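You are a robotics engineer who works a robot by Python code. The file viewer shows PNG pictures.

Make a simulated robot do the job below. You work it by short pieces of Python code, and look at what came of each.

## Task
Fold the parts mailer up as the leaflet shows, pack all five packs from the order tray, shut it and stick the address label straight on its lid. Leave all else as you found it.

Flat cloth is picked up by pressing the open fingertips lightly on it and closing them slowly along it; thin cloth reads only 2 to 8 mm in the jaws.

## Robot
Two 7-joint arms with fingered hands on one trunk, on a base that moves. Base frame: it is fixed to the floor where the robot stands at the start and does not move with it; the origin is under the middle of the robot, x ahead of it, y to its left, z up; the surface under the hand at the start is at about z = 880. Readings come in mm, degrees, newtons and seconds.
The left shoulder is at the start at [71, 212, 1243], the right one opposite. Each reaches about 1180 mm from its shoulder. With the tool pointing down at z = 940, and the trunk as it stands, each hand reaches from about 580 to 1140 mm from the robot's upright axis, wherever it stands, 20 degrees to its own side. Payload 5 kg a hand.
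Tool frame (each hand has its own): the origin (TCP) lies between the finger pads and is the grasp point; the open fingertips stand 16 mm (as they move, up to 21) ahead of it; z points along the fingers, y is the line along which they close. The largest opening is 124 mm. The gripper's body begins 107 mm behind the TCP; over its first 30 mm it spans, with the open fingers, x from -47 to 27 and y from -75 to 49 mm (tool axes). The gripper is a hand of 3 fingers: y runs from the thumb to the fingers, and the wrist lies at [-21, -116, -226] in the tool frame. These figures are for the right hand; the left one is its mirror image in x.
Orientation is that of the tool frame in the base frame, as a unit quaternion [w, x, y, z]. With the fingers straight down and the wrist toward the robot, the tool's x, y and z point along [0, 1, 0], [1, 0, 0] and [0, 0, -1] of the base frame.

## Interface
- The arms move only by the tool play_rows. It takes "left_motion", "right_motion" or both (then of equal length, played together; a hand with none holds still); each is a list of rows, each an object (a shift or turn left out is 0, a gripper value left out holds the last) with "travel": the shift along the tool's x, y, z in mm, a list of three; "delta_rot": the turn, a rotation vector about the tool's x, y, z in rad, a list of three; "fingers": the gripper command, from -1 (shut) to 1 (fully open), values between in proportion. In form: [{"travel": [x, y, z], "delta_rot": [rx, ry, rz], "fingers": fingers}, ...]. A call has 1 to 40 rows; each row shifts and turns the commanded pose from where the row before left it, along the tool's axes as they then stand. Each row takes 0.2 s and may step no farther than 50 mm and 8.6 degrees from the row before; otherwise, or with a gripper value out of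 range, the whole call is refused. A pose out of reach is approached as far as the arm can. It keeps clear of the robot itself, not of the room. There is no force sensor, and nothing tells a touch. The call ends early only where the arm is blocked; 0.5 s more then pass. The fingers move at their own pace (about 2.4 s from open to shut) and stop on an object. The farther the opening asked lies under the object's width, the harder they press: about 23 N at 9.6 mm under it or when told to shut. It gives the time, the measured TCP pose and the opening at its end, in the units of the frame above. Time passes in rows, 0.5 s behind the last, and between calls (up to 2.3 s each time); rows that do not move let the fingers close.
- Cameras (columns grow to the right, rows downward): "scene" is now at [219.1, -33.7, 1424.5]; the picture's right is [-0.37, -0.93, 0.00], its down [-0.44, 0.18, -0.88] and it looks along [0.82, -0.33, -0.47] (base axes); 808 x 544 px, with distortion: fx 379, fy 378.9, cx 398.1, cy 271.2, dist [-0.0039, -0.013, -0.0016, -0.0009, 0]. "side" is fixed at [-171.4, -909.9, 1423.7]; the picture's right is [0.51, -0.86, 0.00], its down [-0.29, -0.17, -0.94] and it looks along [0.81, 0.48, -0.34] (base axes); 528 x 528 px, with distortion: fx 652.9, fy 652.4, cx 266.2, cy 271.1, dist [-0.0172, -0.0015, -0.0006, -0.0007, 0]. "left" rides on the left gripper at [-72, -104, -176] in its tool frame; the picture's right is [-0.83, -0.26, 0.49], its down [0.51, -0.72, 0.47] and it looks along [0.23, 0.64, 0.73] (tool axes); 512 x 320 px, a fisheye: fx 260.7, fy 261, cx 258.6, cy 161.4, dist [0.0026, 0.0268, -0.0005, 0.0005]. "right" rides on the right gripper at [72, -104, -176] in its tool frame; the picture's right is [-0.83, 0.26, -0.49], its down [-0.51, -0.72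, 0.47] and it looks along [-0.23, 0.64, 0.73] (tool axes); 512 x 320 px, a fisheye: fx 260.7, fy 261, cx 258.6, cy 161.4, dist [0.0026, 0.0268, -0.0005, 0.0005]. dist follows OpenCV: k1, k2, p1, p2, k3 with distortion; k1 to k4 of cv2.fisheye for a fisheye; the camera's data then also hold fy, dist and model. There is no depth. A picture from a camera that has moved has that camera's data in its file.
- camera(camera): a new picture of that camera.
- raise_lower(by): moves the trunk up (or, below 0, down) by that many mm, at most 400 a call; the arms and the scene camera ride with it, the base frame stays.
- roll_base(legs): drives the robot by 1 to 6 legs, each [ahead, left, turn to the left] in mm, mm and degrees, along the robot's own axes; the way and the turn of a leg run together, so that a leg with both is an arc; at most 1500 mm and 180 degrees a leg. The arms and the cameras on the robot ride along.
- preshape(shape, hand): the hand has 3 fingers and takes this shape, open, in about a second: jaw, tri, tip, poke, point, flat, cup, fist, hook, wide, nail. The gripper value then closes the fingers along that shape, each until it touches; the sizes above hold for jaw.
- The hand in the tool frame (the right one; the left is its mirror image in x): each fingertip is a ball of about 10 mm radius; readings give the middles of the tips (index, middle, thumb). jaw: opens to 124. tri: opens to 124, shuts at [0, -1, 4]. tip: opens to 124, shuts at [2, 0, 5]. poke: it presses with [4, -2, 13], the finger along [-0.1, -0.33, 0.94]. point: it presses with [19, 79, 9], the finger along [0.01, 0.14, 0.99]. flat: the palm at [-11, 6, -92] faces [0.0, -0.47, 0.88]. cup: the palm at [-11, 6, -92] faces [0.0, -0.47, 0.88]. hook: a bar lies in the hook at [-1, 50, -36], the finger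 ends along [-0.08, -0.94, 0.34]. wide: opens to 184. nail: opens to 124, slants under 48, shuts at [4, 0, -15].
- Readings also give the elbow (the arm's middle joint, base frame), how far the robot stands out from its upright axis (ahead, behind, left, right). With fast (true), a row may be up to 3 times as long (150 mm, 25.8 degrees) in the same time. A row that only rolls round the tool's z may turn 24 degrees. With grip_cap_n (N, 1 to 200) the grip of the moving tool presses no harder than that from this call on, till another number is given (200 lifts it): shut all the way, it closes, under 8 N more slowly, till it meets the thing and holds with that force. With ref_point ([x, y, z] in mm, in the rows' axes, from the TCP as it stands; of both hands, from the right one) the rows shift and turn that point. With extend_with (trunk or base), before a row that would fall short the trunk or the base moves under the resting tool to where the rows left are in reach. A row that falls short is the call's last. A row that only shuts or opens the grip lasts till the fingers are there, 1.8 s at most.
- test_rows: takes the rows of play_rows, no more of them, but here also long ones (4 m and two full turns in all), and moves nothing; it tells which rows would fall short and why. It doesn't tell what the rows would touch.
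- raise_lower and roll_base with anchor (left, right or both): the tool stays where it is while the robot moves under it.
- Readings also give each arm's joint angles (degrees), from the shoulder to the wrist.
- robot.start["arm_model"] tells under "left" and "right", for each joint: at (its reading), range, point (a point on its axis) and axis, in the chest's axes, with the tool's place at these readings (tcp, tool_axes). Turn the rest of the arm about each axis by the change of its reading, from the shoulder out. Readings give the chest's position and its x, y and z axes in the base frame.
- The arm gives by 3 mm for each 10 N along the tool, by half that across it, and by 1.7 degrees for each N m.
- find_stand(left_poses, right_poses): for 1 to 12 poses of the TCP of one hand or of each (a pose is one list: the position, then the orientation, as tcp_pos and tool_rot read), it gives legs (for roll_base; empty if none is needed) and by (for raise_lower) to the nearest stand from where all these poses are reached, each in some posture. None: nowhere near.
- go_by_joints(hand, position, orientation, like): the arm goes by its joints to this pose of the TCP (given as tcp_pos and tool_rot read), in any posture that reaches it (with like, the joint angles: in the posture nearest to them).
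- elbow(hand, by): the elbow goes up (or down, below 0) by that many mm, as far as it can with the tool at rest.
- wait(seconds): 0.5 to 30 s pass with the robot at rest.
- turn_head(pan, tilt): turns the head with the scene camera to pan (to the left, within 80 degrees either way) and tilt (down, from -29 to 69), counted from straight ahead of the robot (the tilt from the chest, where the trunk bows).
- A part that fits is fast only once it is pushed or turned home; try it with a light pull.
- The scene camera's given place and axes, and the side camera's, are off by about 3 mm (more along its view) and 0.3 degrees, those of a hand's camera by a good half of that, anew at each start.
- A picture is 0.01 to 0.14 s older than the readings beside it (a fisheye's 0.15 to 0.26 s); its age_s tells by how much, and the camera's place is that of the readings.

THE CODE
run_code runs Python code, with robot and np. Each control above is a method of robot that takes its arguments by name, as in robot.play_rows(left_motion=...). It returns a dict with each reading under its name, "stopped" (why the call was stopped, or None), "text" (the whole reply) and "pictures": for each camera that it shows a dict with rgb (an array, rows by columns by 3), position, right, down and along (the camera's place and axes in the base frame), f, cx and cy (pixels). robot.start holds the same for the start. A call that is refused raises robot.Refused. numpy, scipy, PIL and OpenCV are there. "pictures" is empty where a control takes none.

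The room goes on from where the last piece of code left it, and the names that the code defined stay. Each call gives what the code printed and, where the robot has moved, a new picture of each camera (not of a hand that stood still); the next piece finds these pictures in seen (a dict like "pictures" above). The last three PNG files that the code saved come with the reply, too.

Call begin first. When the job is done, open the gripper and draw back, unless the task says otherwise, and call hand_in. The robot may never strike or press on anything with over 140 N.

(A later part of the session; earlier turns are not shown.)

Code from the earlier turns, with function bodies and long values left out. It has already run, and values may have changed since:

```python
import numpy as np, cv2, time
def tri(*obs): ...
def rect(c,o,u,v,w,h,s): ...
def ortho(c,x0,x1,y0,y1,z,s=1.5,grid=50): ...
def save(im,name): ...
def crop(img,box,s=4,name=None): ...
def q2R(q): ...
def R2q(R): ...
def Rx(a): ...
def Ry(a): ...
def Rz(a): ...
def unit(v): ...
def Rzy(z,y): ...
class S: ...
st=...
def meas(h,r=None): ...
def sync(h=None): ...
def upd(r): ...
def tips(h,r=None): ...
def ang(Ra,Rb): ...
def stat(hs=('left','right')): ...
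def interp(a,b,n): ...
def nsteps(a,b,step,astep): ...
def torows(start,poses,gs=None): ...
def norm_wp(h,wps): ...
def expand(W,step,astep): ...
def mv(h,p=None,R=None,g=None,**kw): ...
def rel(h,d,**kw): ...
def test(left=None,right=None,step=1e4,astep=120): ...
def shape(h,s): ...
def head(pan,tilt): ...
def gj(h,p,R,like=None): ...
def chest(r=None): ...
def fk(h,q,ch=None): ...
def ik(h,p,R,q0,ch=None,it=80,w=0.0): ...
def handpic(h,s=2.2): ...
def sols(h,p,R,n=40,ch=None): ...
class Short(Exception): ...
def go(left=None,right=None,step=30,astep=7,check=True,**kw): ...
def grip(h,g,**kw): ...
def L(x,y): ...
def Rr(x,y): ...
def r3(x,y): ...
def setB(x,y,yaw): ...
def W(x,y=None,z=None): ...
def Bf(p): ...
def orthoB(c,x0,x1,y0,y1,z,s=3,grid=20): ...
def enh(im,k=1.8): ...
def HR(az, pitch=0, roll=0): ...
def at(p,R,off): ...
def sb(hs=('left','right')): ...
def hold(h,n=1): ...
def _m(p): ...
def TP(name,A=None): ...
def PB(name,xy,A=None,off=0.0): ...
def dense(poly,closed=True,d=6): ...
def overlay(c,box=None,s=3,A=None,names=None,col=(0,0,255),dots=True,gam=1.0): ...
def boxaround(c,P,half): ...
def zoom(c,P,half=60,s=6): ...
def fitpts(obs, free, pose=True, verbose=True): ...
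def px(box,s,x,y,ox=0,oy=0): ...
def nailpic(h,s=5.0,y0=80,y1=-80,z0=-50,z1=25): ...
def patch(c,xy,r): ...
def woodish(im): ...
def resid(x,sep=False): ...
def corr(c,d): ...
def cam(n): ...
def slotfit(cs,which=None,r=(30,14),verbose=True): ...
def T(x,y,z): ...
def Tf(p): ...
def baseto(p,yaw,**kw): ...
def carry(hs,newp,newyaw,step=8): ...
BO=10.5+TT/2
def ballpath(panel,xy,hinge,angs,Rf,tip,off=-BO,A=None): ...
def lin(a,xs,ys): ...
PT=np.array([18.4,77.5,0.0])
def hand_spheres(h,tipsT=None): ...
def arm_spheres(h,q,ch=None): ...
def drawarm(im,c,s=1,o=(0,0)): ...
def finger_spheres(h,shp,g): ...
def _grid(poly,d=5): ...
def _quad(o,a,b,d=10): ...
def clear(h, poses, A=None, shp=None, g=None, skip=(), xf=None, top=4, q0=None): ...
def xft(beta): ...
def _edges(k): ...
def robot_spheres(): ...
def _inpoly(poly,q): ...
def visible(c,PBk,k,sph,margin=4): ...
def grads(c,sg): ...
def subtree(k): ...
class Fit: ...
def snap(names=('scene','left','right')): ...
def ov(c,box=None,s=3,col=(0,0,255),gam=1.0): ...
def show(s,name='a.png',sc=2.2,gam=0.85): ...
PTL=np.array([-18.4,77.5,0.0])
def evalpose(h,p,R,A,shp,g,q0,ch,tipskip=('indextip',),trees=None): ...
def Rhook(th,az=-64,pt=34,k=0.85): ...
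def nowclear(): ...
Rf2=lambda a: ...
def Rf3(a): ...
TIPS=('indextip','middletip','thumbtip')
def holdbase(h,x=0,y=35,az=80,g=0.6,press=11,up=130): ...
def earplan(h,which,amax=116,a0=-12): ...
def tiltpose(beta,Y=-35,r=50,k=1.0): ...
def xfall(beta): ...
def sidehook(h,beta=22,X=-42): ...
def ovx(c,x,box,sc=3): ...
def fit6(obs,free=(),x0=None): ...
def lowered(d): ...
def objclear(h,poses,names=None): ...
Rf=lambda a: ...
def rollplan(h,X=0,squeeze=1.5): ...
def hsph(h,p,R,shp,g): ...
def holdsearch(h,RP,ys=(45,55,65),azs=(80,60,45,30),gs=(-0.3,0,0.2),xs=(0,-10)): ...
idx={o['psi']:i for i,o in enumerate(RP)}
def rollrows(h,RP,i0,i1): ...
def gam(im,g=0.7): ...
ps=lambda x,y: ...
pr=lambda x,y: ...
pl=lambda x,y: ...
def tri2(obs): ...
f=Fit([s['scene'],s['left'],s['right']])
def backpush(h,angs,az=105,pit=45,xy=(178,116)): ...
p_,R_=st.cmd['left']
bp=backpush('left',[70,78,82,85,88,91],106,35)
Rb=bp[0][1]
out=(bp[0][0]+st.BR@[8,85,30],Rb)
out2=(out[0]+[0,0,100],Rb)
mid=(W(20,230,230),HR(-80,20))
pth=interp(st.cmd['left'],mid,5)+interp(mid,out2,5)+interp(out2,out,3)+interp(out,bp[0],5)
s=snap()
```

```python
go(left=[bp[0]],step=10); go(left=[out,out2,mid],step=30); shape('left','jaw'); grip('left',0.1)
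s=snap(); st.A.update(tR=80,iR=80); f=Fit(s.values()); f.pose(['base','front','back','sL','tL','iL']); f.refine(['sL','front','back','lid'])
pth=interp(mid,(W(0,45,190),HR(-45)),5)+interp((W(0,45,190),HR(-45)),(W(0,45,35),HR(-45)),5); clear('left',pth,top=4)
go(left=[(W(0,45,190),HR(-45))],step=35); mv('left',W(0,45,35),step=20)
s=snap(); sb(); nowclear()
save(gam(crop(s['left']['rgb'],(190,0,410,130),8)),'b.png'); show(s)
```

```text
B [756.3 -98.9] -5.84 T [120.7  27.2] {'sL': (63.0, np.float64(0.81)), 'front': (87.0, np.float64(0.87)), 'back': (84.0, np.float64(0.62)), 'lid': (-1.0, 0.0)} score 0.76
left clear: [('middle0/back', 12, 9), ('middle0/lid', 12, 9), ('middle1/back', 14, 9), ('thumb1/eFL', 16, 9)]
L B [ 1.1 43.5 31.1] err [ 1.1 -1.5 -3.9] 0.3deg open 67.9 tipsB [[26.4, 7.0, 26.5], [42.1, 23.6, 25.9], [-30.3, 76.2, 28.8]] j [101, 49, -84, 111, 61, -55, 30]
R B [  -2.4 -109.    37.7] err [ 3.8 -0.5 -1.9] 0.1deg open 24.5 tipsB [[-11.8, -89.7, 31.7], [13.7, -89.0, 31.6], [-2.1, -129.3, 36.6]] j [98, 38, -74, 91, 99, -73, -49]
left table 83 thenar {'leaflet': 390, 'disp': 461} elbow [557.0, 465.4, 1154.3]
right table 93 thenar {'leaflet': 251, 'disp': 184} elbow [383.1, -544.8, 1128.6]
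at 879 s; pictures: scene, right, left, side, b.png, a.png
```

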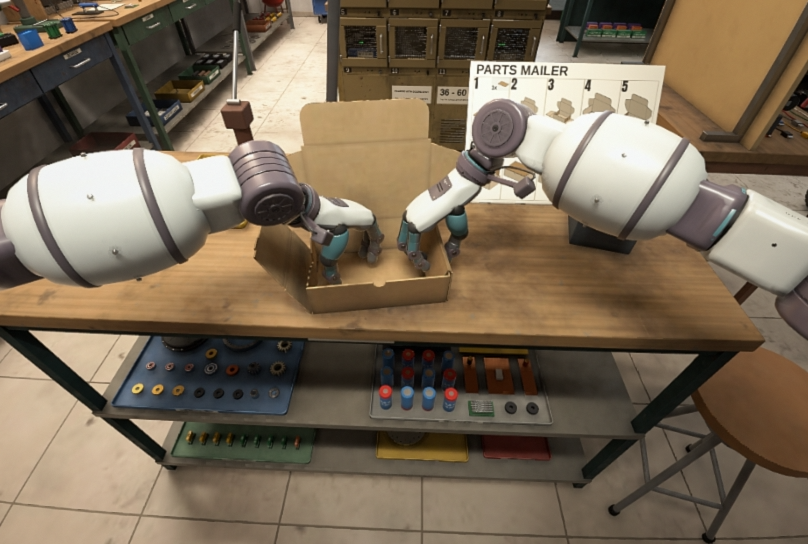

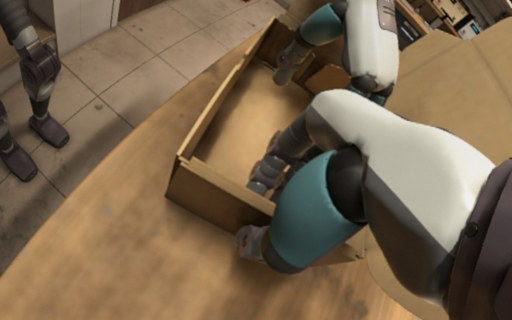

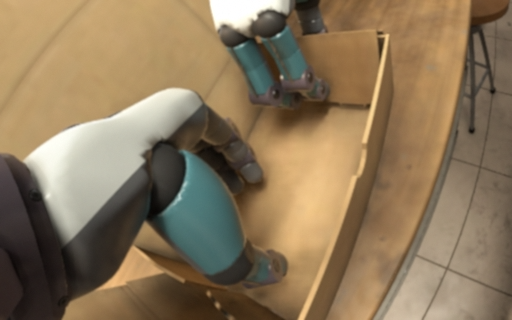

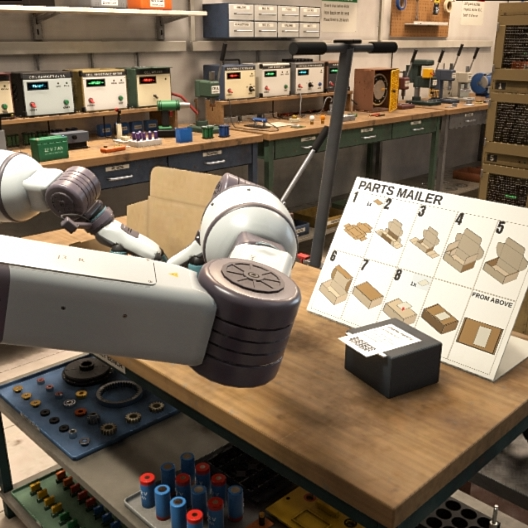

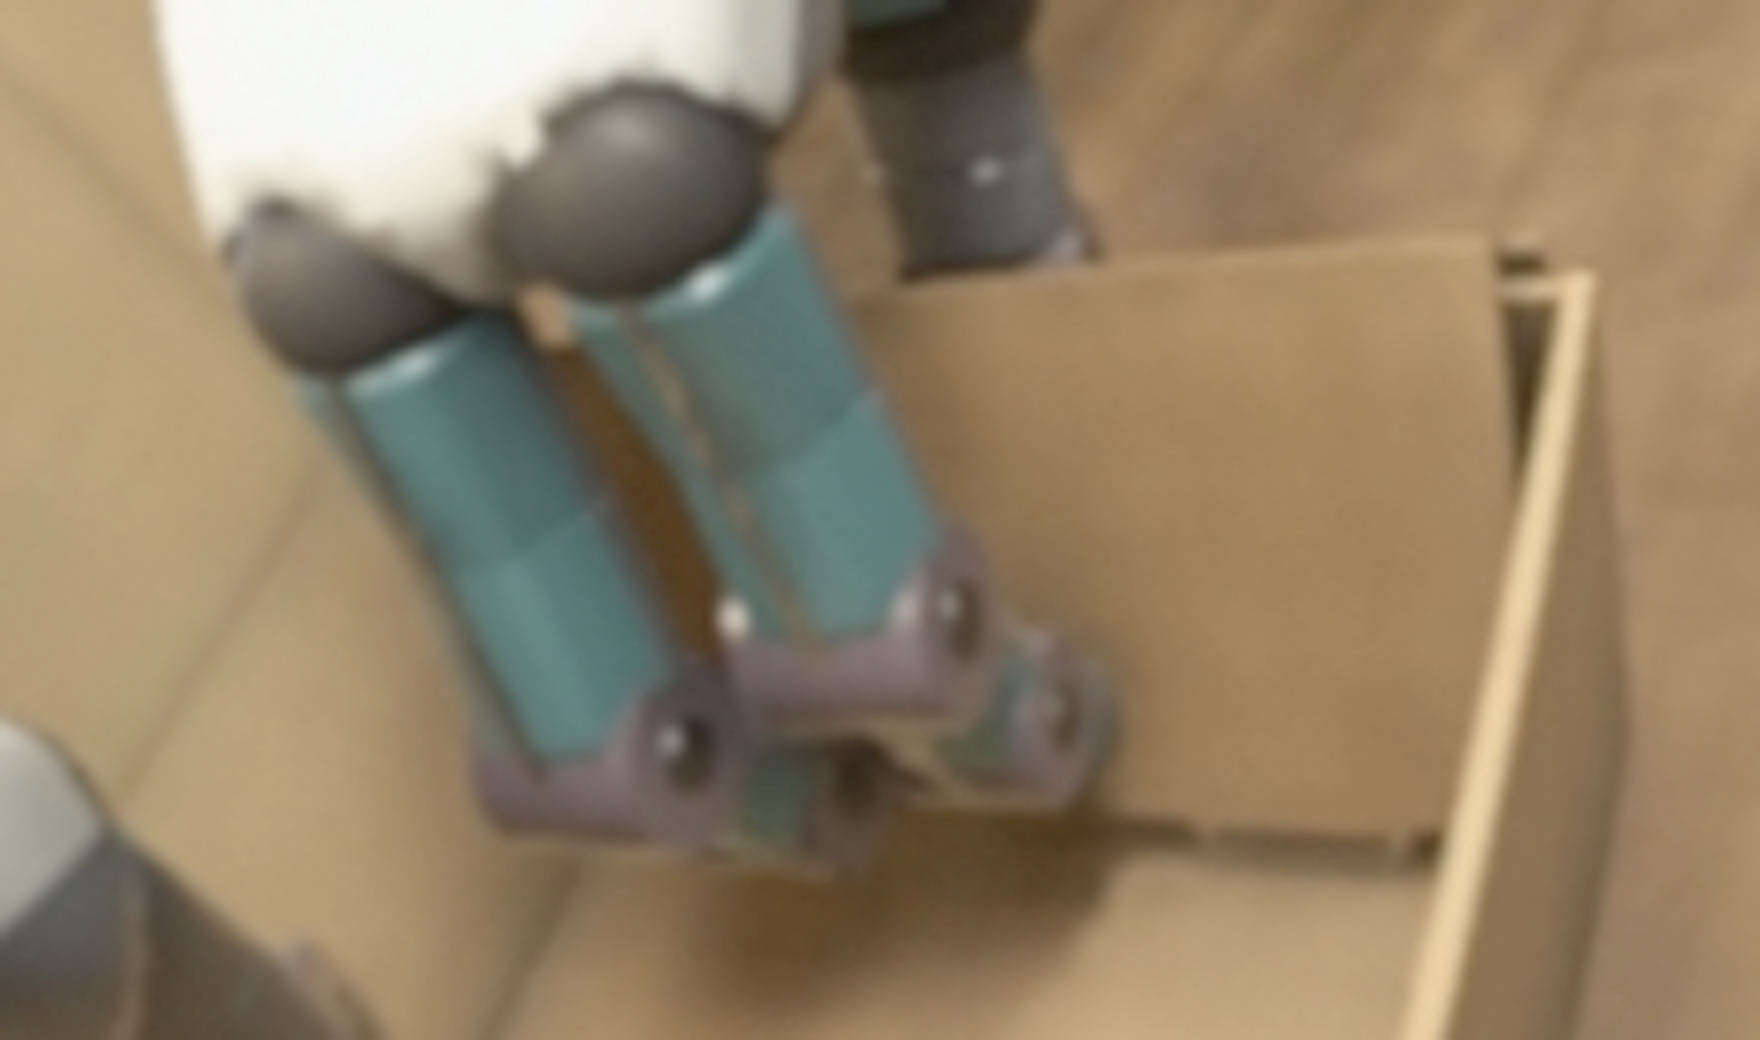

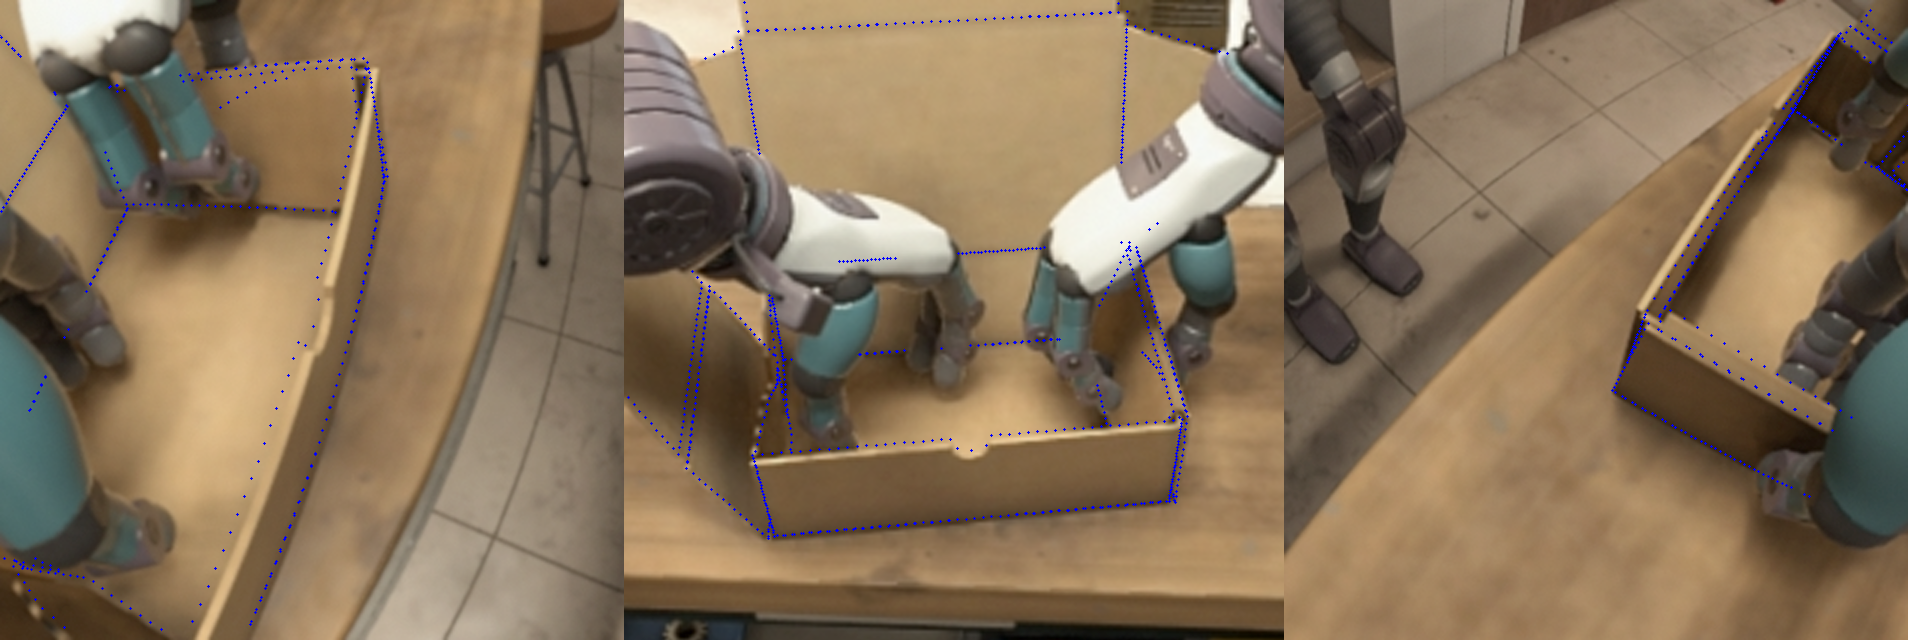

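```python
for i in range(6):
    upd(robot.wait(seconds=4)); print(st.last['time_s'], st.last['right_opening'], Bf(tips('right')).round(1).tolist())
s=snap(); f=Fit(s.values()); f.refine(['front','back','lid'],pose=True)
save(gam(crop(s['left']['rgb'],(190,0,410,130),8)),'b.png')
```

```text
883.3 24.5 [[-11.7, -89.8, 31.7], [13.7, -89.1, 31.6], [-2.1, -129.4, 36.6]]
887.3 25.3 [[-11.7, -89.7, 31.5], [12.0, -88.4, 31.1], [-2.2, -129.4, 36.4]]
891.3 25.3 [[-11.7, -89.7, 31.5], [12.0, -88.4, 31.1], [-2.2, -129.4, 36.4]]
895.3 25.2 [[-11.8, -89.8, 31.5], [11.8, -88.4, 31.1], [-2.2, -129.4, 36.4]]
899.3 25.1 [[-11.8, -89.8, 31.5], [11.8, -88.4, 31.1], [-2.2, -129.4, 36.4]]
903.3 25.1 [[-11.8, -89.8, 31.5], [13.7, -88.5, 31.7], [-2.2, -128.5, 36.0]]
B [753.8 -99.4] -5.66 T [118.4  26.1] {'front': (85.0, np.float64(0.87)), 'back': (83.5, np.float64(0.43)), 'lid': (0.5, 0.0)} score 0.73
at 903 s; pictures: scene, side, b.png
```

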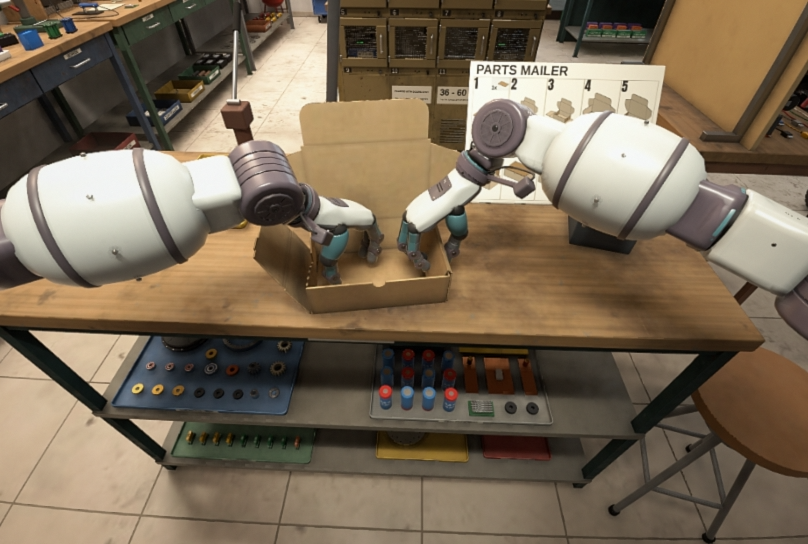

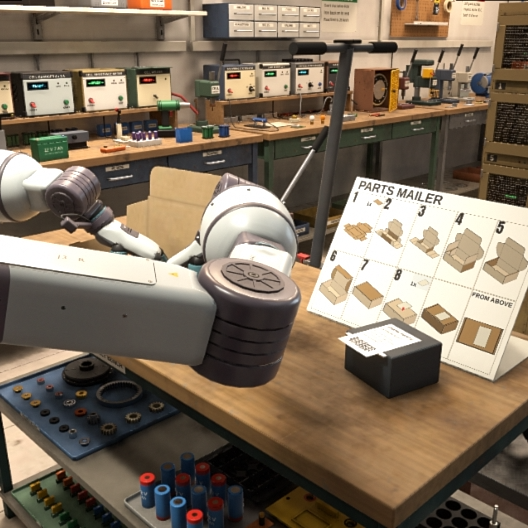

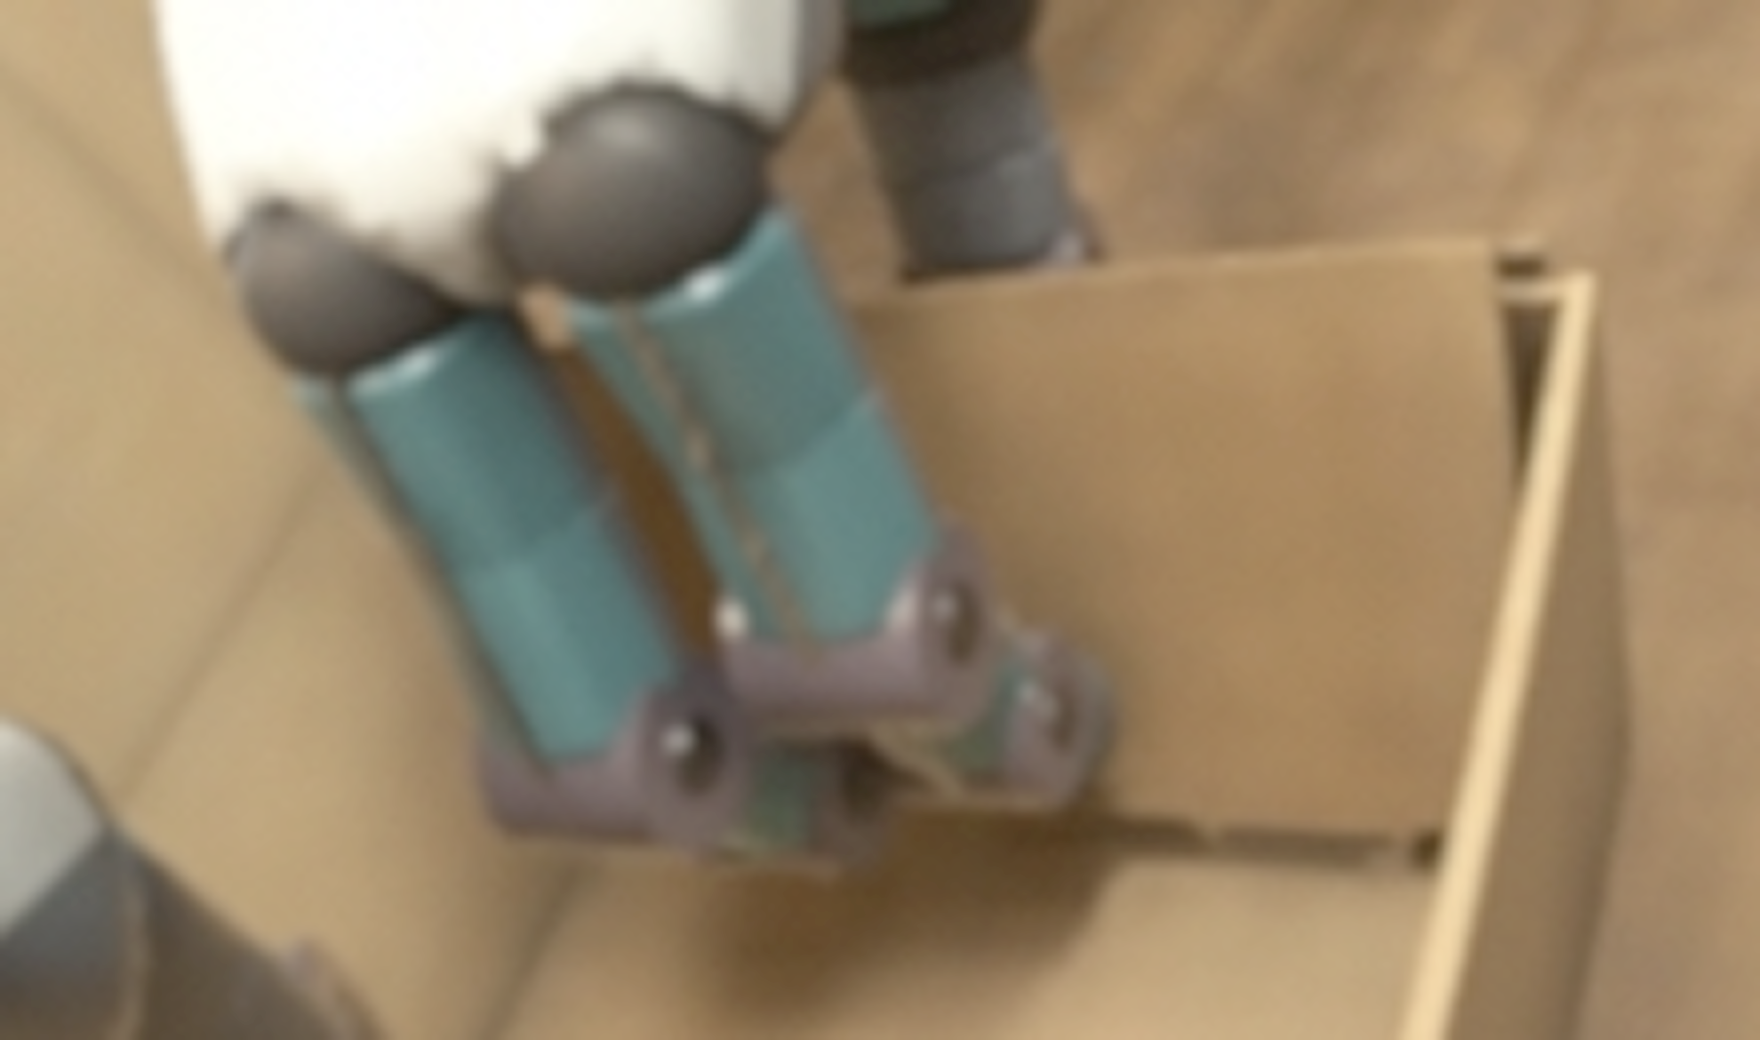

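```python
f.refine(['eBL','eFL','sL'],pose=False)
def earpinch(h,back,xy=(130,163),pit=-10,az=90,roll=0,ear=None):
    sg=1 if h=='left' else -1; k='eB'+('L' if sg>0 else 'R'); A={'back':back}
    if ear is not None: A[k]=ear
    R=HR(-sg*az,pit,roll); return (at(W(PB(k,(xy[0],sg*xy[1]),A)),R,[0,0,4]),R)
for pit in (0,-10,-20):
  for az in (95,80):
    for xy in ((130,163),(130,172)):
        e0=earpinch('left',84,xy,pit,az); e1=earpinch('left',91,xy,pit,az)
        print(pit,az,xy,Bf(e0[0]).round(0),test(left=[e0,e1]).split('\n')[0][:90])
        clear('left',[(e0[0]+[0,0,35],e0[1],-0.65),e0+(-0.65,),e1+(-1,)],A=[{'back':84},{'back':84},{'back':91}],skip=[(t,'eBL') for t in TIPS],top=5)
```

```text
B [753.8 -99.4] -5.66 T [118.4  26.1] {'eBL': (93.0, np.float64(0.74)), 'eFL': (94.5, np.float64(0.73)), 'sL': (62.5, np.float64(0.74))} score 0.75
0 95 (130, 163) [ 36. 115.  63.] every row is in reach
left clear: [('thenar/iL', -7, 2), ('palm/wL', -5, 2), ('thumb1/tL', -1, 1), ('thumb1/iL', -1, 1), ('thumb0/iL', 0, 1)]
0 95 (130, 172) [ 27. 114.  64.] every row is in reach
left clear: [('thenar/iL', -7, 2), ('thumb1/iL', -1, 1), ('thumb1/tL', -1, 1), ('thumb0/iL', 1, 1), ('thumbtip/sL', 1, 1)]
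0 80 (130, 163) [ 36. 115.  63.] every row is in reach
left clear: [('thenar/iL', -5, 2), ('thumb1/tL', -1, 1), ('thumb1/iL', -1, 1), ('thumbtip/sL', 0, 1), ('thumbtip/tL', 1, 1)]
0 80 (130, 172) [ 27. 114.  64.] every row is in reach
left clear: [('thenar/iL', -5, 2), ('thumb1/iL', 0, 1), ('thumb1/tL', 0, 1), ('thumbtip/sL', 1, 1), ('thumbtip/tL', 1, 1)]
-10 95 (130, 163) [ 36. 114.  63.] every row is in reach
left clear: [('palm/wL', -5, 2), ('palm/lid', -2, 2), ('wrist/wL', 1, 2), ('thumbtip/sL', 4, 1), ('thumbtip/tL', 4, 1)]
-10 95 (130, 172) [ 27. 113.  64.] every row is in reach
left clear: [('palm/wL', 3, 2), ('thumbtip/sL', 5, 1), ('thumb1/iL', 5, 1), ('thumbtip/tL', 5, 1), ('index1/eBL', 5, 2)]
-10 80 (130, 163) [ 37. 114.  63.] every row is in reach
left clear: [('palm/wL', -2, 2), ('palm/lid', -2, 2), ('thumbtip/sL', 4, 1), ('middle0/lid', 4, 2), ('thumbtip/tL', 4, 1)]
-10 80 (130, 172) [ 28. 113.  64.] every row is in reach
left clear: [('thumbtip/sL', 5, 1), ('thumbtip/tL', 5, 1), ('thumb1/iL', 5, 1), ('thumbtip/iL', 6, 1), ('thumb1/tL', 7, 1)]
-20 95 (130, 163) [ 36. 113.  63.] every row is in reach
left clear: [('wrist/tuck', -7, 2), ('wrist/lid', -7, 2), ('palm/lid', -6, 2), ('palm/tuck', -5, 2), ('palm/wL', -5, 2)]
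-20 95 (130, 172) [ 27. 113.  64.] every row is in reach
left clear: [('wrist/tuck', 1, 2), ('wrist/lid', 1, 2), ('palm/lid', 3, 2), ('palm/tuck', 3, 2), ('palm/wL', 4, 2)]
-20 80 (130, 163) [ 37. 113.  63.] every row is in reach
left clear: [('palm/lid', -7, 2), ('palm/wL', -7, 2), ('palm/tuck', -5, 2), ('wrist/lid', -4, 2), ('wrist/tuck', -3, 2)]
-20 80 (130, 172) [ 28. 113.  64.] every row is in reach
left clear: [('palm/lid', 2, 2), ('palm/wL', 2, 2), ('palm/tuck', 3, 2), ('wrist/lid', 4, 2), ('wrist/tuck', 4, 2)]
at 903 s; pictures: scene, side
```

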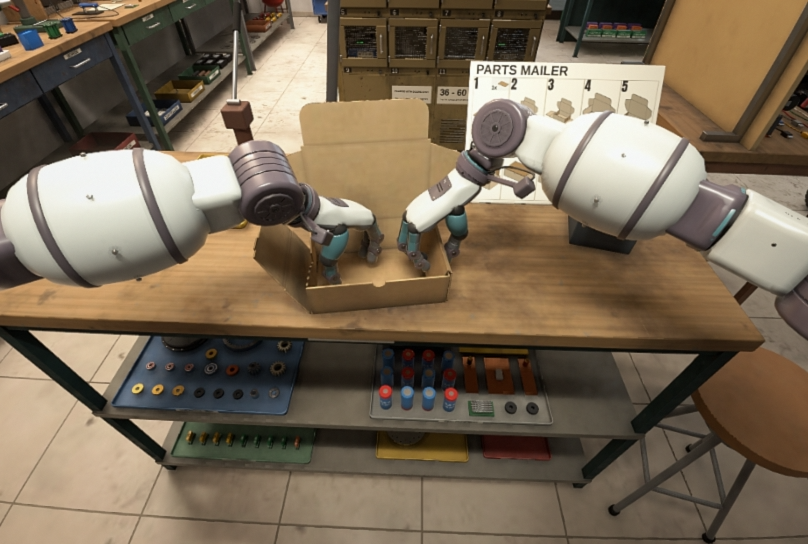

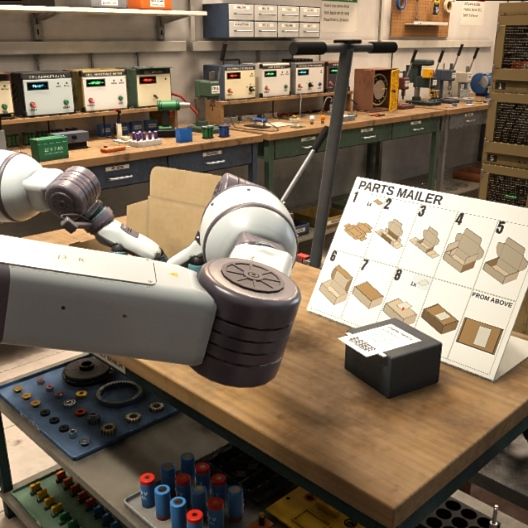

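```python
kw_=dict(xy=(128,170),pit=-12,az=85,roll=6)
e0=earpinch('left',83.5,**kw_); up_=(e0[0]+[0,0,45],e0[1]); m1=(W(0,45,105),HR(-50))
clear('left',interp(st.cmd['left'],m1,3)+interp(m1,up_,5)+interp(up_,e0,4),g=-0.65,top=5)
go(left=[m1+(-0.65,)],step=15); grip('left',-0.65); go(left=[up_],step=15); go(left=[e0],step=8); sb('left'); grip('left',-1); hold('left',2); sb()
for b in (86,88.5,91):
    go(left=[earpinch('left',b,**kw_)],step=2); hold('left',2); print(b,st.last['right_opening'],(meas('left')[0]-st.cmd['left'][0])@st.BR)
s=snap(); sb(); f=Fit(s.values()); f.scan('back',8,names=['back','lid','tuck','wL','wR']); f.refine(['front','back','lid'],pose=True); show(s)
```

```text
left clear: [('thumbtip/sL', 4, 11), ('thumbtip/tL', 5, 11), ('thumb1/iL', 6, 11), ('thumb1/tL', 6, 11), ('thumbtip/iL', 6, 11)]
L B [ 30.3 112.8  61.4] err [ 0.9 -0.6 -0.9] 0.2deg open 20.4 tipsB [[25.2, 94.1, 51.1], [48.8, 94.6, 54.0], [28.1, 134.3, 62.2]] j [106, 48, -83, 100, 90, -65, -29]
L B [ 30.5 112.7  61.4] err [ 1.1 -0.6 -0.9] 0.3deg open 0.0 tipsB [[23.8, 105.3, 54.6], [47.0, 107.6, 57.1], [29.6, 123.3, 60.8]] j [106, 48, -83, 100, 90, -65, -29]
R B [  -0.2 -108.4   37.4] err [ 3.8 -0.6 -2.2] 0.1deg open 24.9 tipsB [[-9.6, -89.0, 31.4], [16.0, -87.8, 31.6], [-0.8, -127.3, 37.4]] j [98, 38, -74, 90, 99, -73, -50]
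86 25.2 [ 1.7 -1.1 -1. ]
88.5 25.2 [ 1.5 -1.   2.8]
91 24.9 [ 2.9 -0.6  4.3]
L B [ 25.3 112.7  60. ] err [ 2.9 -0.6  4.3] 0.5deg open 0.0 tipsB [[20.0, 106.5, 53.3], [41.8, 107.6, 55.8], [25.8, 123.1, 59.2]] j [106, 48, -83, 101, 89, -65, -29]
R B [  -1.5 -108.2   37.9] err [ 2.6 -0.4 -1.7] 0.1deg open 24.9 tipsB [[-9.8, -89.2, 32.2], [14.5, -89.3, 32.0], [-1.2, -127.4, 37.3]] j [98, 38, -74, 90, 99, -73, -50]
B [754.8 -97.9] -4.79 T [119.   27.8] {'front': (87.0, np.float64(0.89)), 'back': (85.0, np.float64(0.51)), 'lid': (-2.5, 0.0)} score 0.76
at 914 s; pictures: scene, left, side, a.png
```

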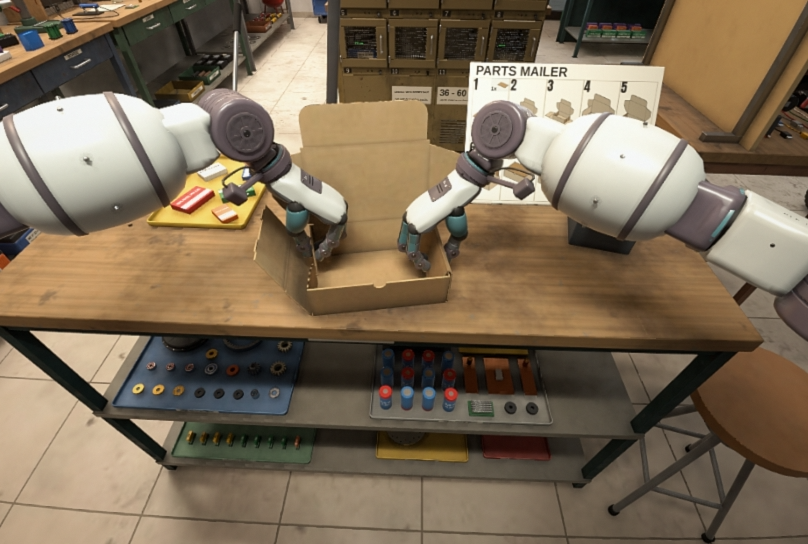

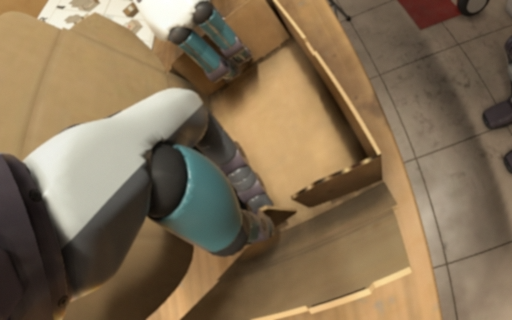

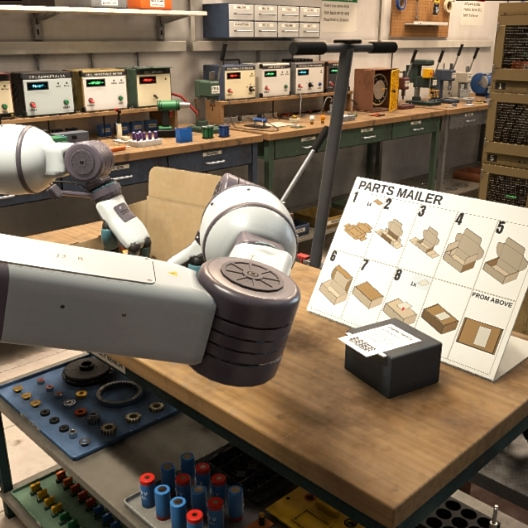

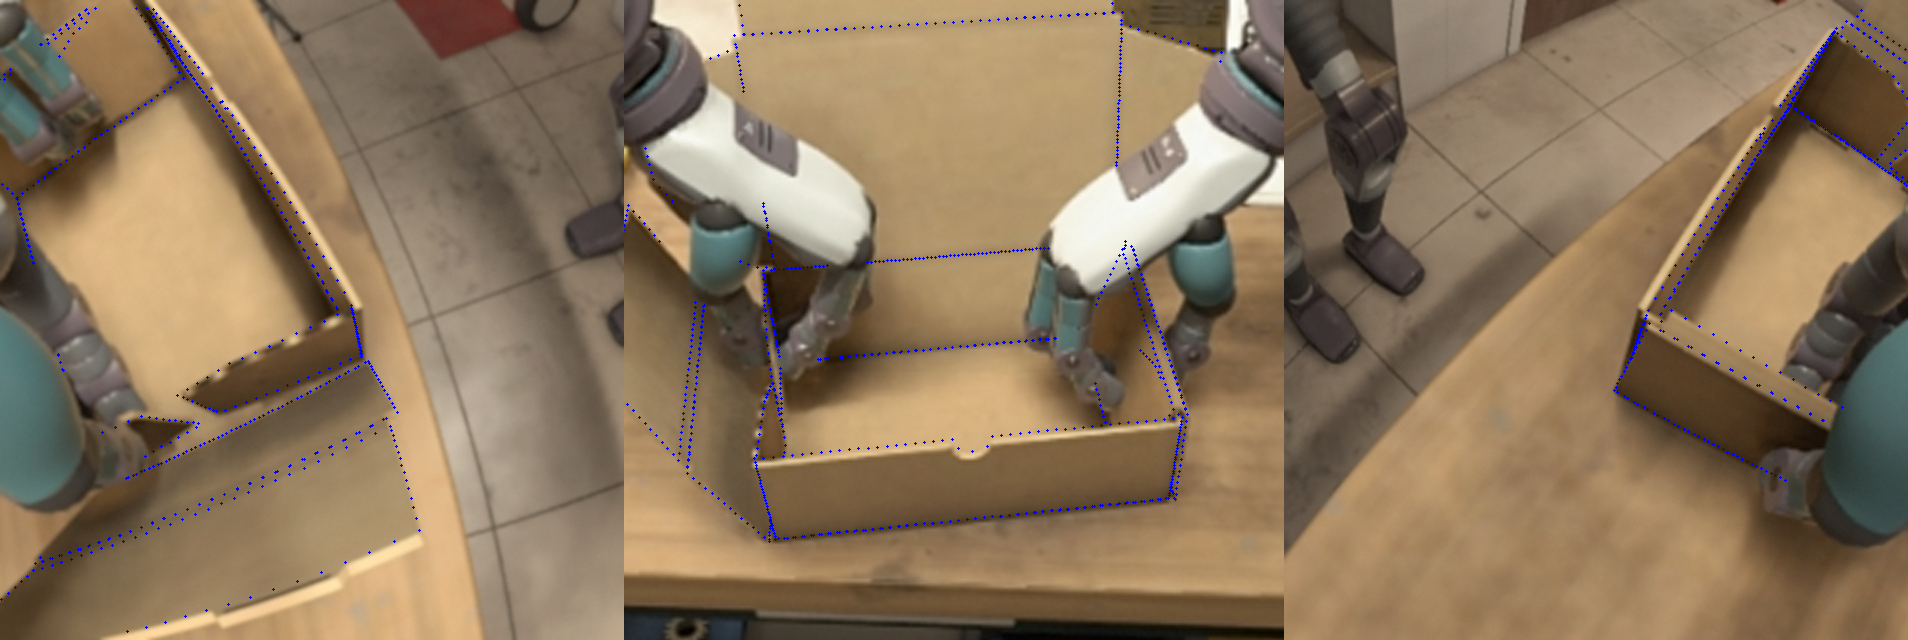

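```python
RP=rollplan('right')
def rp(psi): 
    o=RP[idx[psi]]; return (o['p'],o['R'],o['g'])
for psi in (156,144,132,120,108):
    go(right=[rp(psi)],step=4,astep=2); hold('right',2); print(psi,st.last['right_opening'],(meas('left')[0]-st.cmd['left'][0])@st.BR,(meas('right')[0]-st.cmd['right'][0])@st.BR)
s=snap(); sb(); st.A.update(tR=62,iR=62); f=Fit(s.values()); f.scan('back',8,names=['back','lid','tuck','wL','wR']); f.scan('iR',20); f.refine(['front','back','lid','iR','tR','sR'],pose=True); show(s)
```

```text
156 28.3 [ 0.2 -0.7  1. ] [ 1.8 -1.2 -0.4]
144 34.6 [ 0.4 -0.2  0.5] [ 2.7 -0.8 -0.7]
132 41.0 [ 0.2 -0.6  0.5] [-0.3  0.2 -1.2]
120 46.2 [ 1.1 -0.3 -0.9] [ 1.5 -0.8 -0.1]
108 50.0 [ 1.  -0.4 -0.9] [ 0.5 -0.3 -1.4]
L B [ 24.2 111.1  54.8] err [ 1.  -0.4 -0.9] 0.4deg open 0.0 tipsB [[21.6, 104.6, 48.3], [41.5, 104.9, 51.2], [25.4, 122.9, 54.6]] j [107, 48, -84, 101, 89, -64, -28]
R B [ -3.5 -98.2  65.4] err [ 0.5 -0.3 -1.4] 0.4deg open 50.0 tipsB [[-13.2, -63.9, 71.8], [12.2, -63.8, 71.4], [-3.3, -132.4, 50.0]] j [89, 40, -63, 88, 117, -68, -64]
B [754.3 -94.9] -6.71 T [117.7  30.6] {'front': (87.0, np.float64(0.89)), 'back': (90.5, np.float64(0.72)), 'lid': (-2.0, 0.0), 'iR': (57.5, np.float64(0.76)), 'tR': (66.0, np.float64(0.75)), 'sR': (83.5, np.float64(0.76))} score 0.77
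at 924 s; pictures: scene, right, left, side, a.png
```

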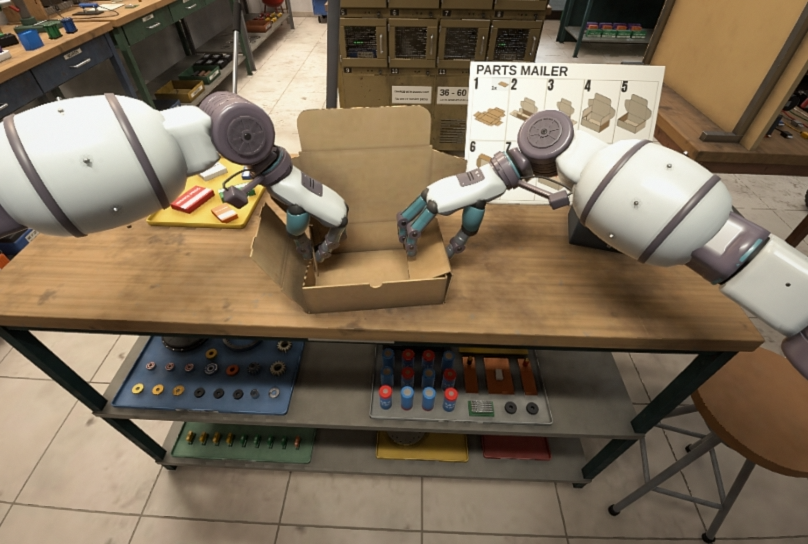

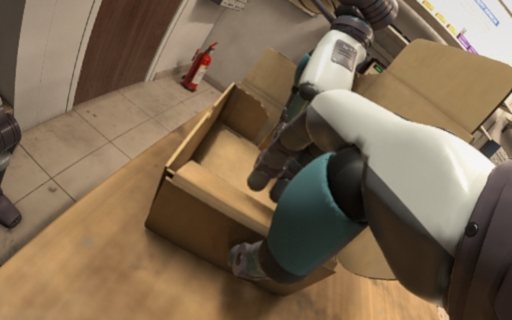

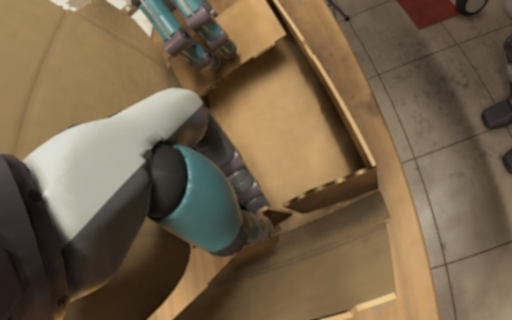

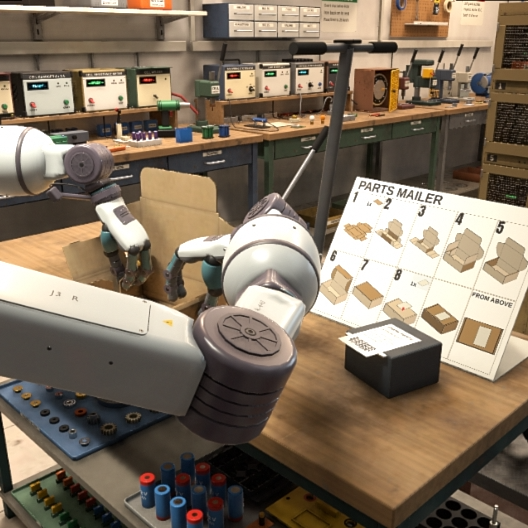

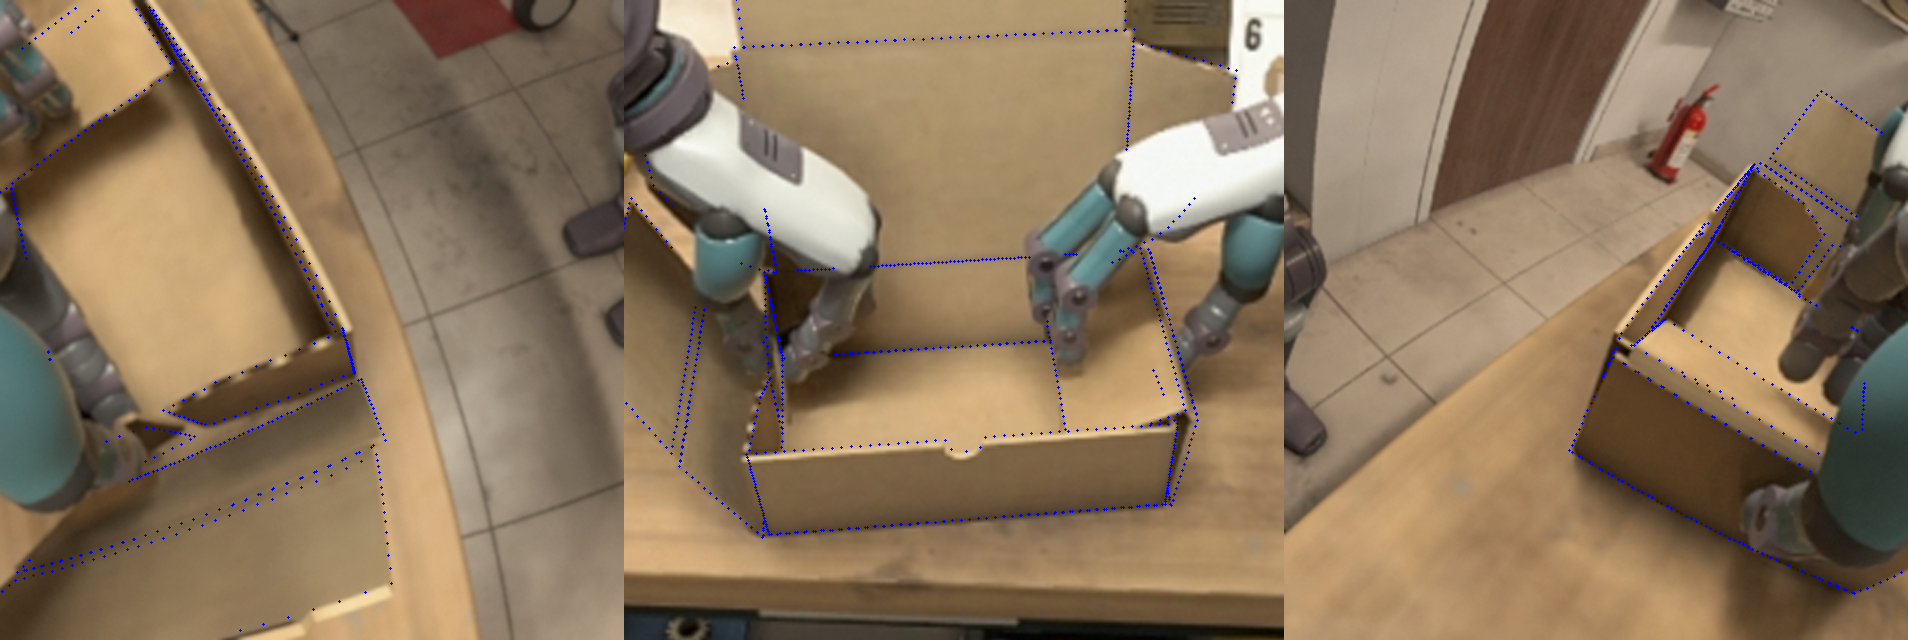

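```python
RP=rollplan('right')
def rollgo(h,RP,psis,lim=6):
    for psi in psis:
        w=rollrows(h,RP,idx[psi],idx[psi]); go(**{h:w},step=4,astep=2,check=False)
        e=(meas(h)[0]-st.cmd[h][0])@st.BR; print(psi,'open',st.last[h+'_opening'],'cmd',round(62*(st.g[h]+1),1),'err',e.round(1),'tips',Bf(tips(h))[:,1:].round(0).tolist())
        if np.linalg.norm(e[1:])>lim: print('STOP'); return False
    return True
go(right=[rp(114)],step=4,astep=2)
ok=rollgo('right',RP,range(120,181,6))
s=snap(); sb(); show(s)
```

```text
120 open 48.2 cmd 49.5 err [ 2.1 -0.2 -0.5] tips [[-63.0, 63.0], [-64.0, 62.0], [-132.0, 47.0]]
126 open 44.9 cmd 44.8 err [ 2.2 -0.8  0.1] tips [[-71.0, 58.0], [-68.0, 58.0], [-130.0, 46.0]]
132 open 43.1 cmd 44.8 err [ 2.2  0.8 -0.9] tips [[-66.0, 51.0], [-66.0, 51.0], [-128.0, 43.0]]
138 open 37.0 cmd 39.1 err [ 1.3 -1.  -0.2] tips [[-76.0, 47.0], [-75.0, 47.0], [-127.0, 42.0]]
144 open 36.1 cmd 39.1 err [ 1.3 -0.5 -0.4] tips [[-72.0, 42.0], [-73.0, 43.0], [-131.0, 37.0]]
150 open 32.8 cmd 32.2 err [ 1.2 -0.8 -0.7] tips [[-83.0, 38.0], [-81.0, 38.0], [-126.0, 37.0]]
156 open 27.8 cmd 28.1 err [ 1.4 -1.1  0.5] tips [[-85.0, 35.0], [-84.0, 35.0], [-128.0, 35.0]]
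162 open 20.5 cmd 23.7 err [ 0.4 -0.4  0.4] tips [[-89.0, 31.0], [-89.0, 32.0], [-127.0, 33.0]]
168 open 21.8 cmd 19.0 err [ 0.7 -1.  -1. ] tips [[-95.0, 27.0], [-92.0, 27.0], [-128.0, 30.0]]
174 open 18.4 cmd 13.9 err [ 0.8 -1.1 -0.2] tips [[-101.0, 26.0], [-99.0, 26.0], [-125.0, 30.0]]
180 open 14.5 cmd 8.6 err [0.4 1.  2. ] tips [[-101.0, 26.0], [-101.0, 25.0], [-125.0, 30.0]]
L B [ 20.4 108.3  54. ] err [ 0.1 -0.9 -1.7] 0.4deg open 0.0 tipsB [[17.9, 101.7, 47.5], [37.8, 102.7, 50.4], [21.7, 120.0, 52.0]] j [107, 48, -84, 101, 89, -64, -28]
R B [  -3.6 -114.6   30.1] err [0.4 1.  2. ] 0.1deg open 14.5 tipsB [[-12.5, -101.5, 25.8], [11.9, -101.4, 25.3], [-4.4, -125.2, 29.9]] j [97, 38, -74, 92, 98, -72, -48]
at 933 s; pictures: scene, right, side, a.png
```

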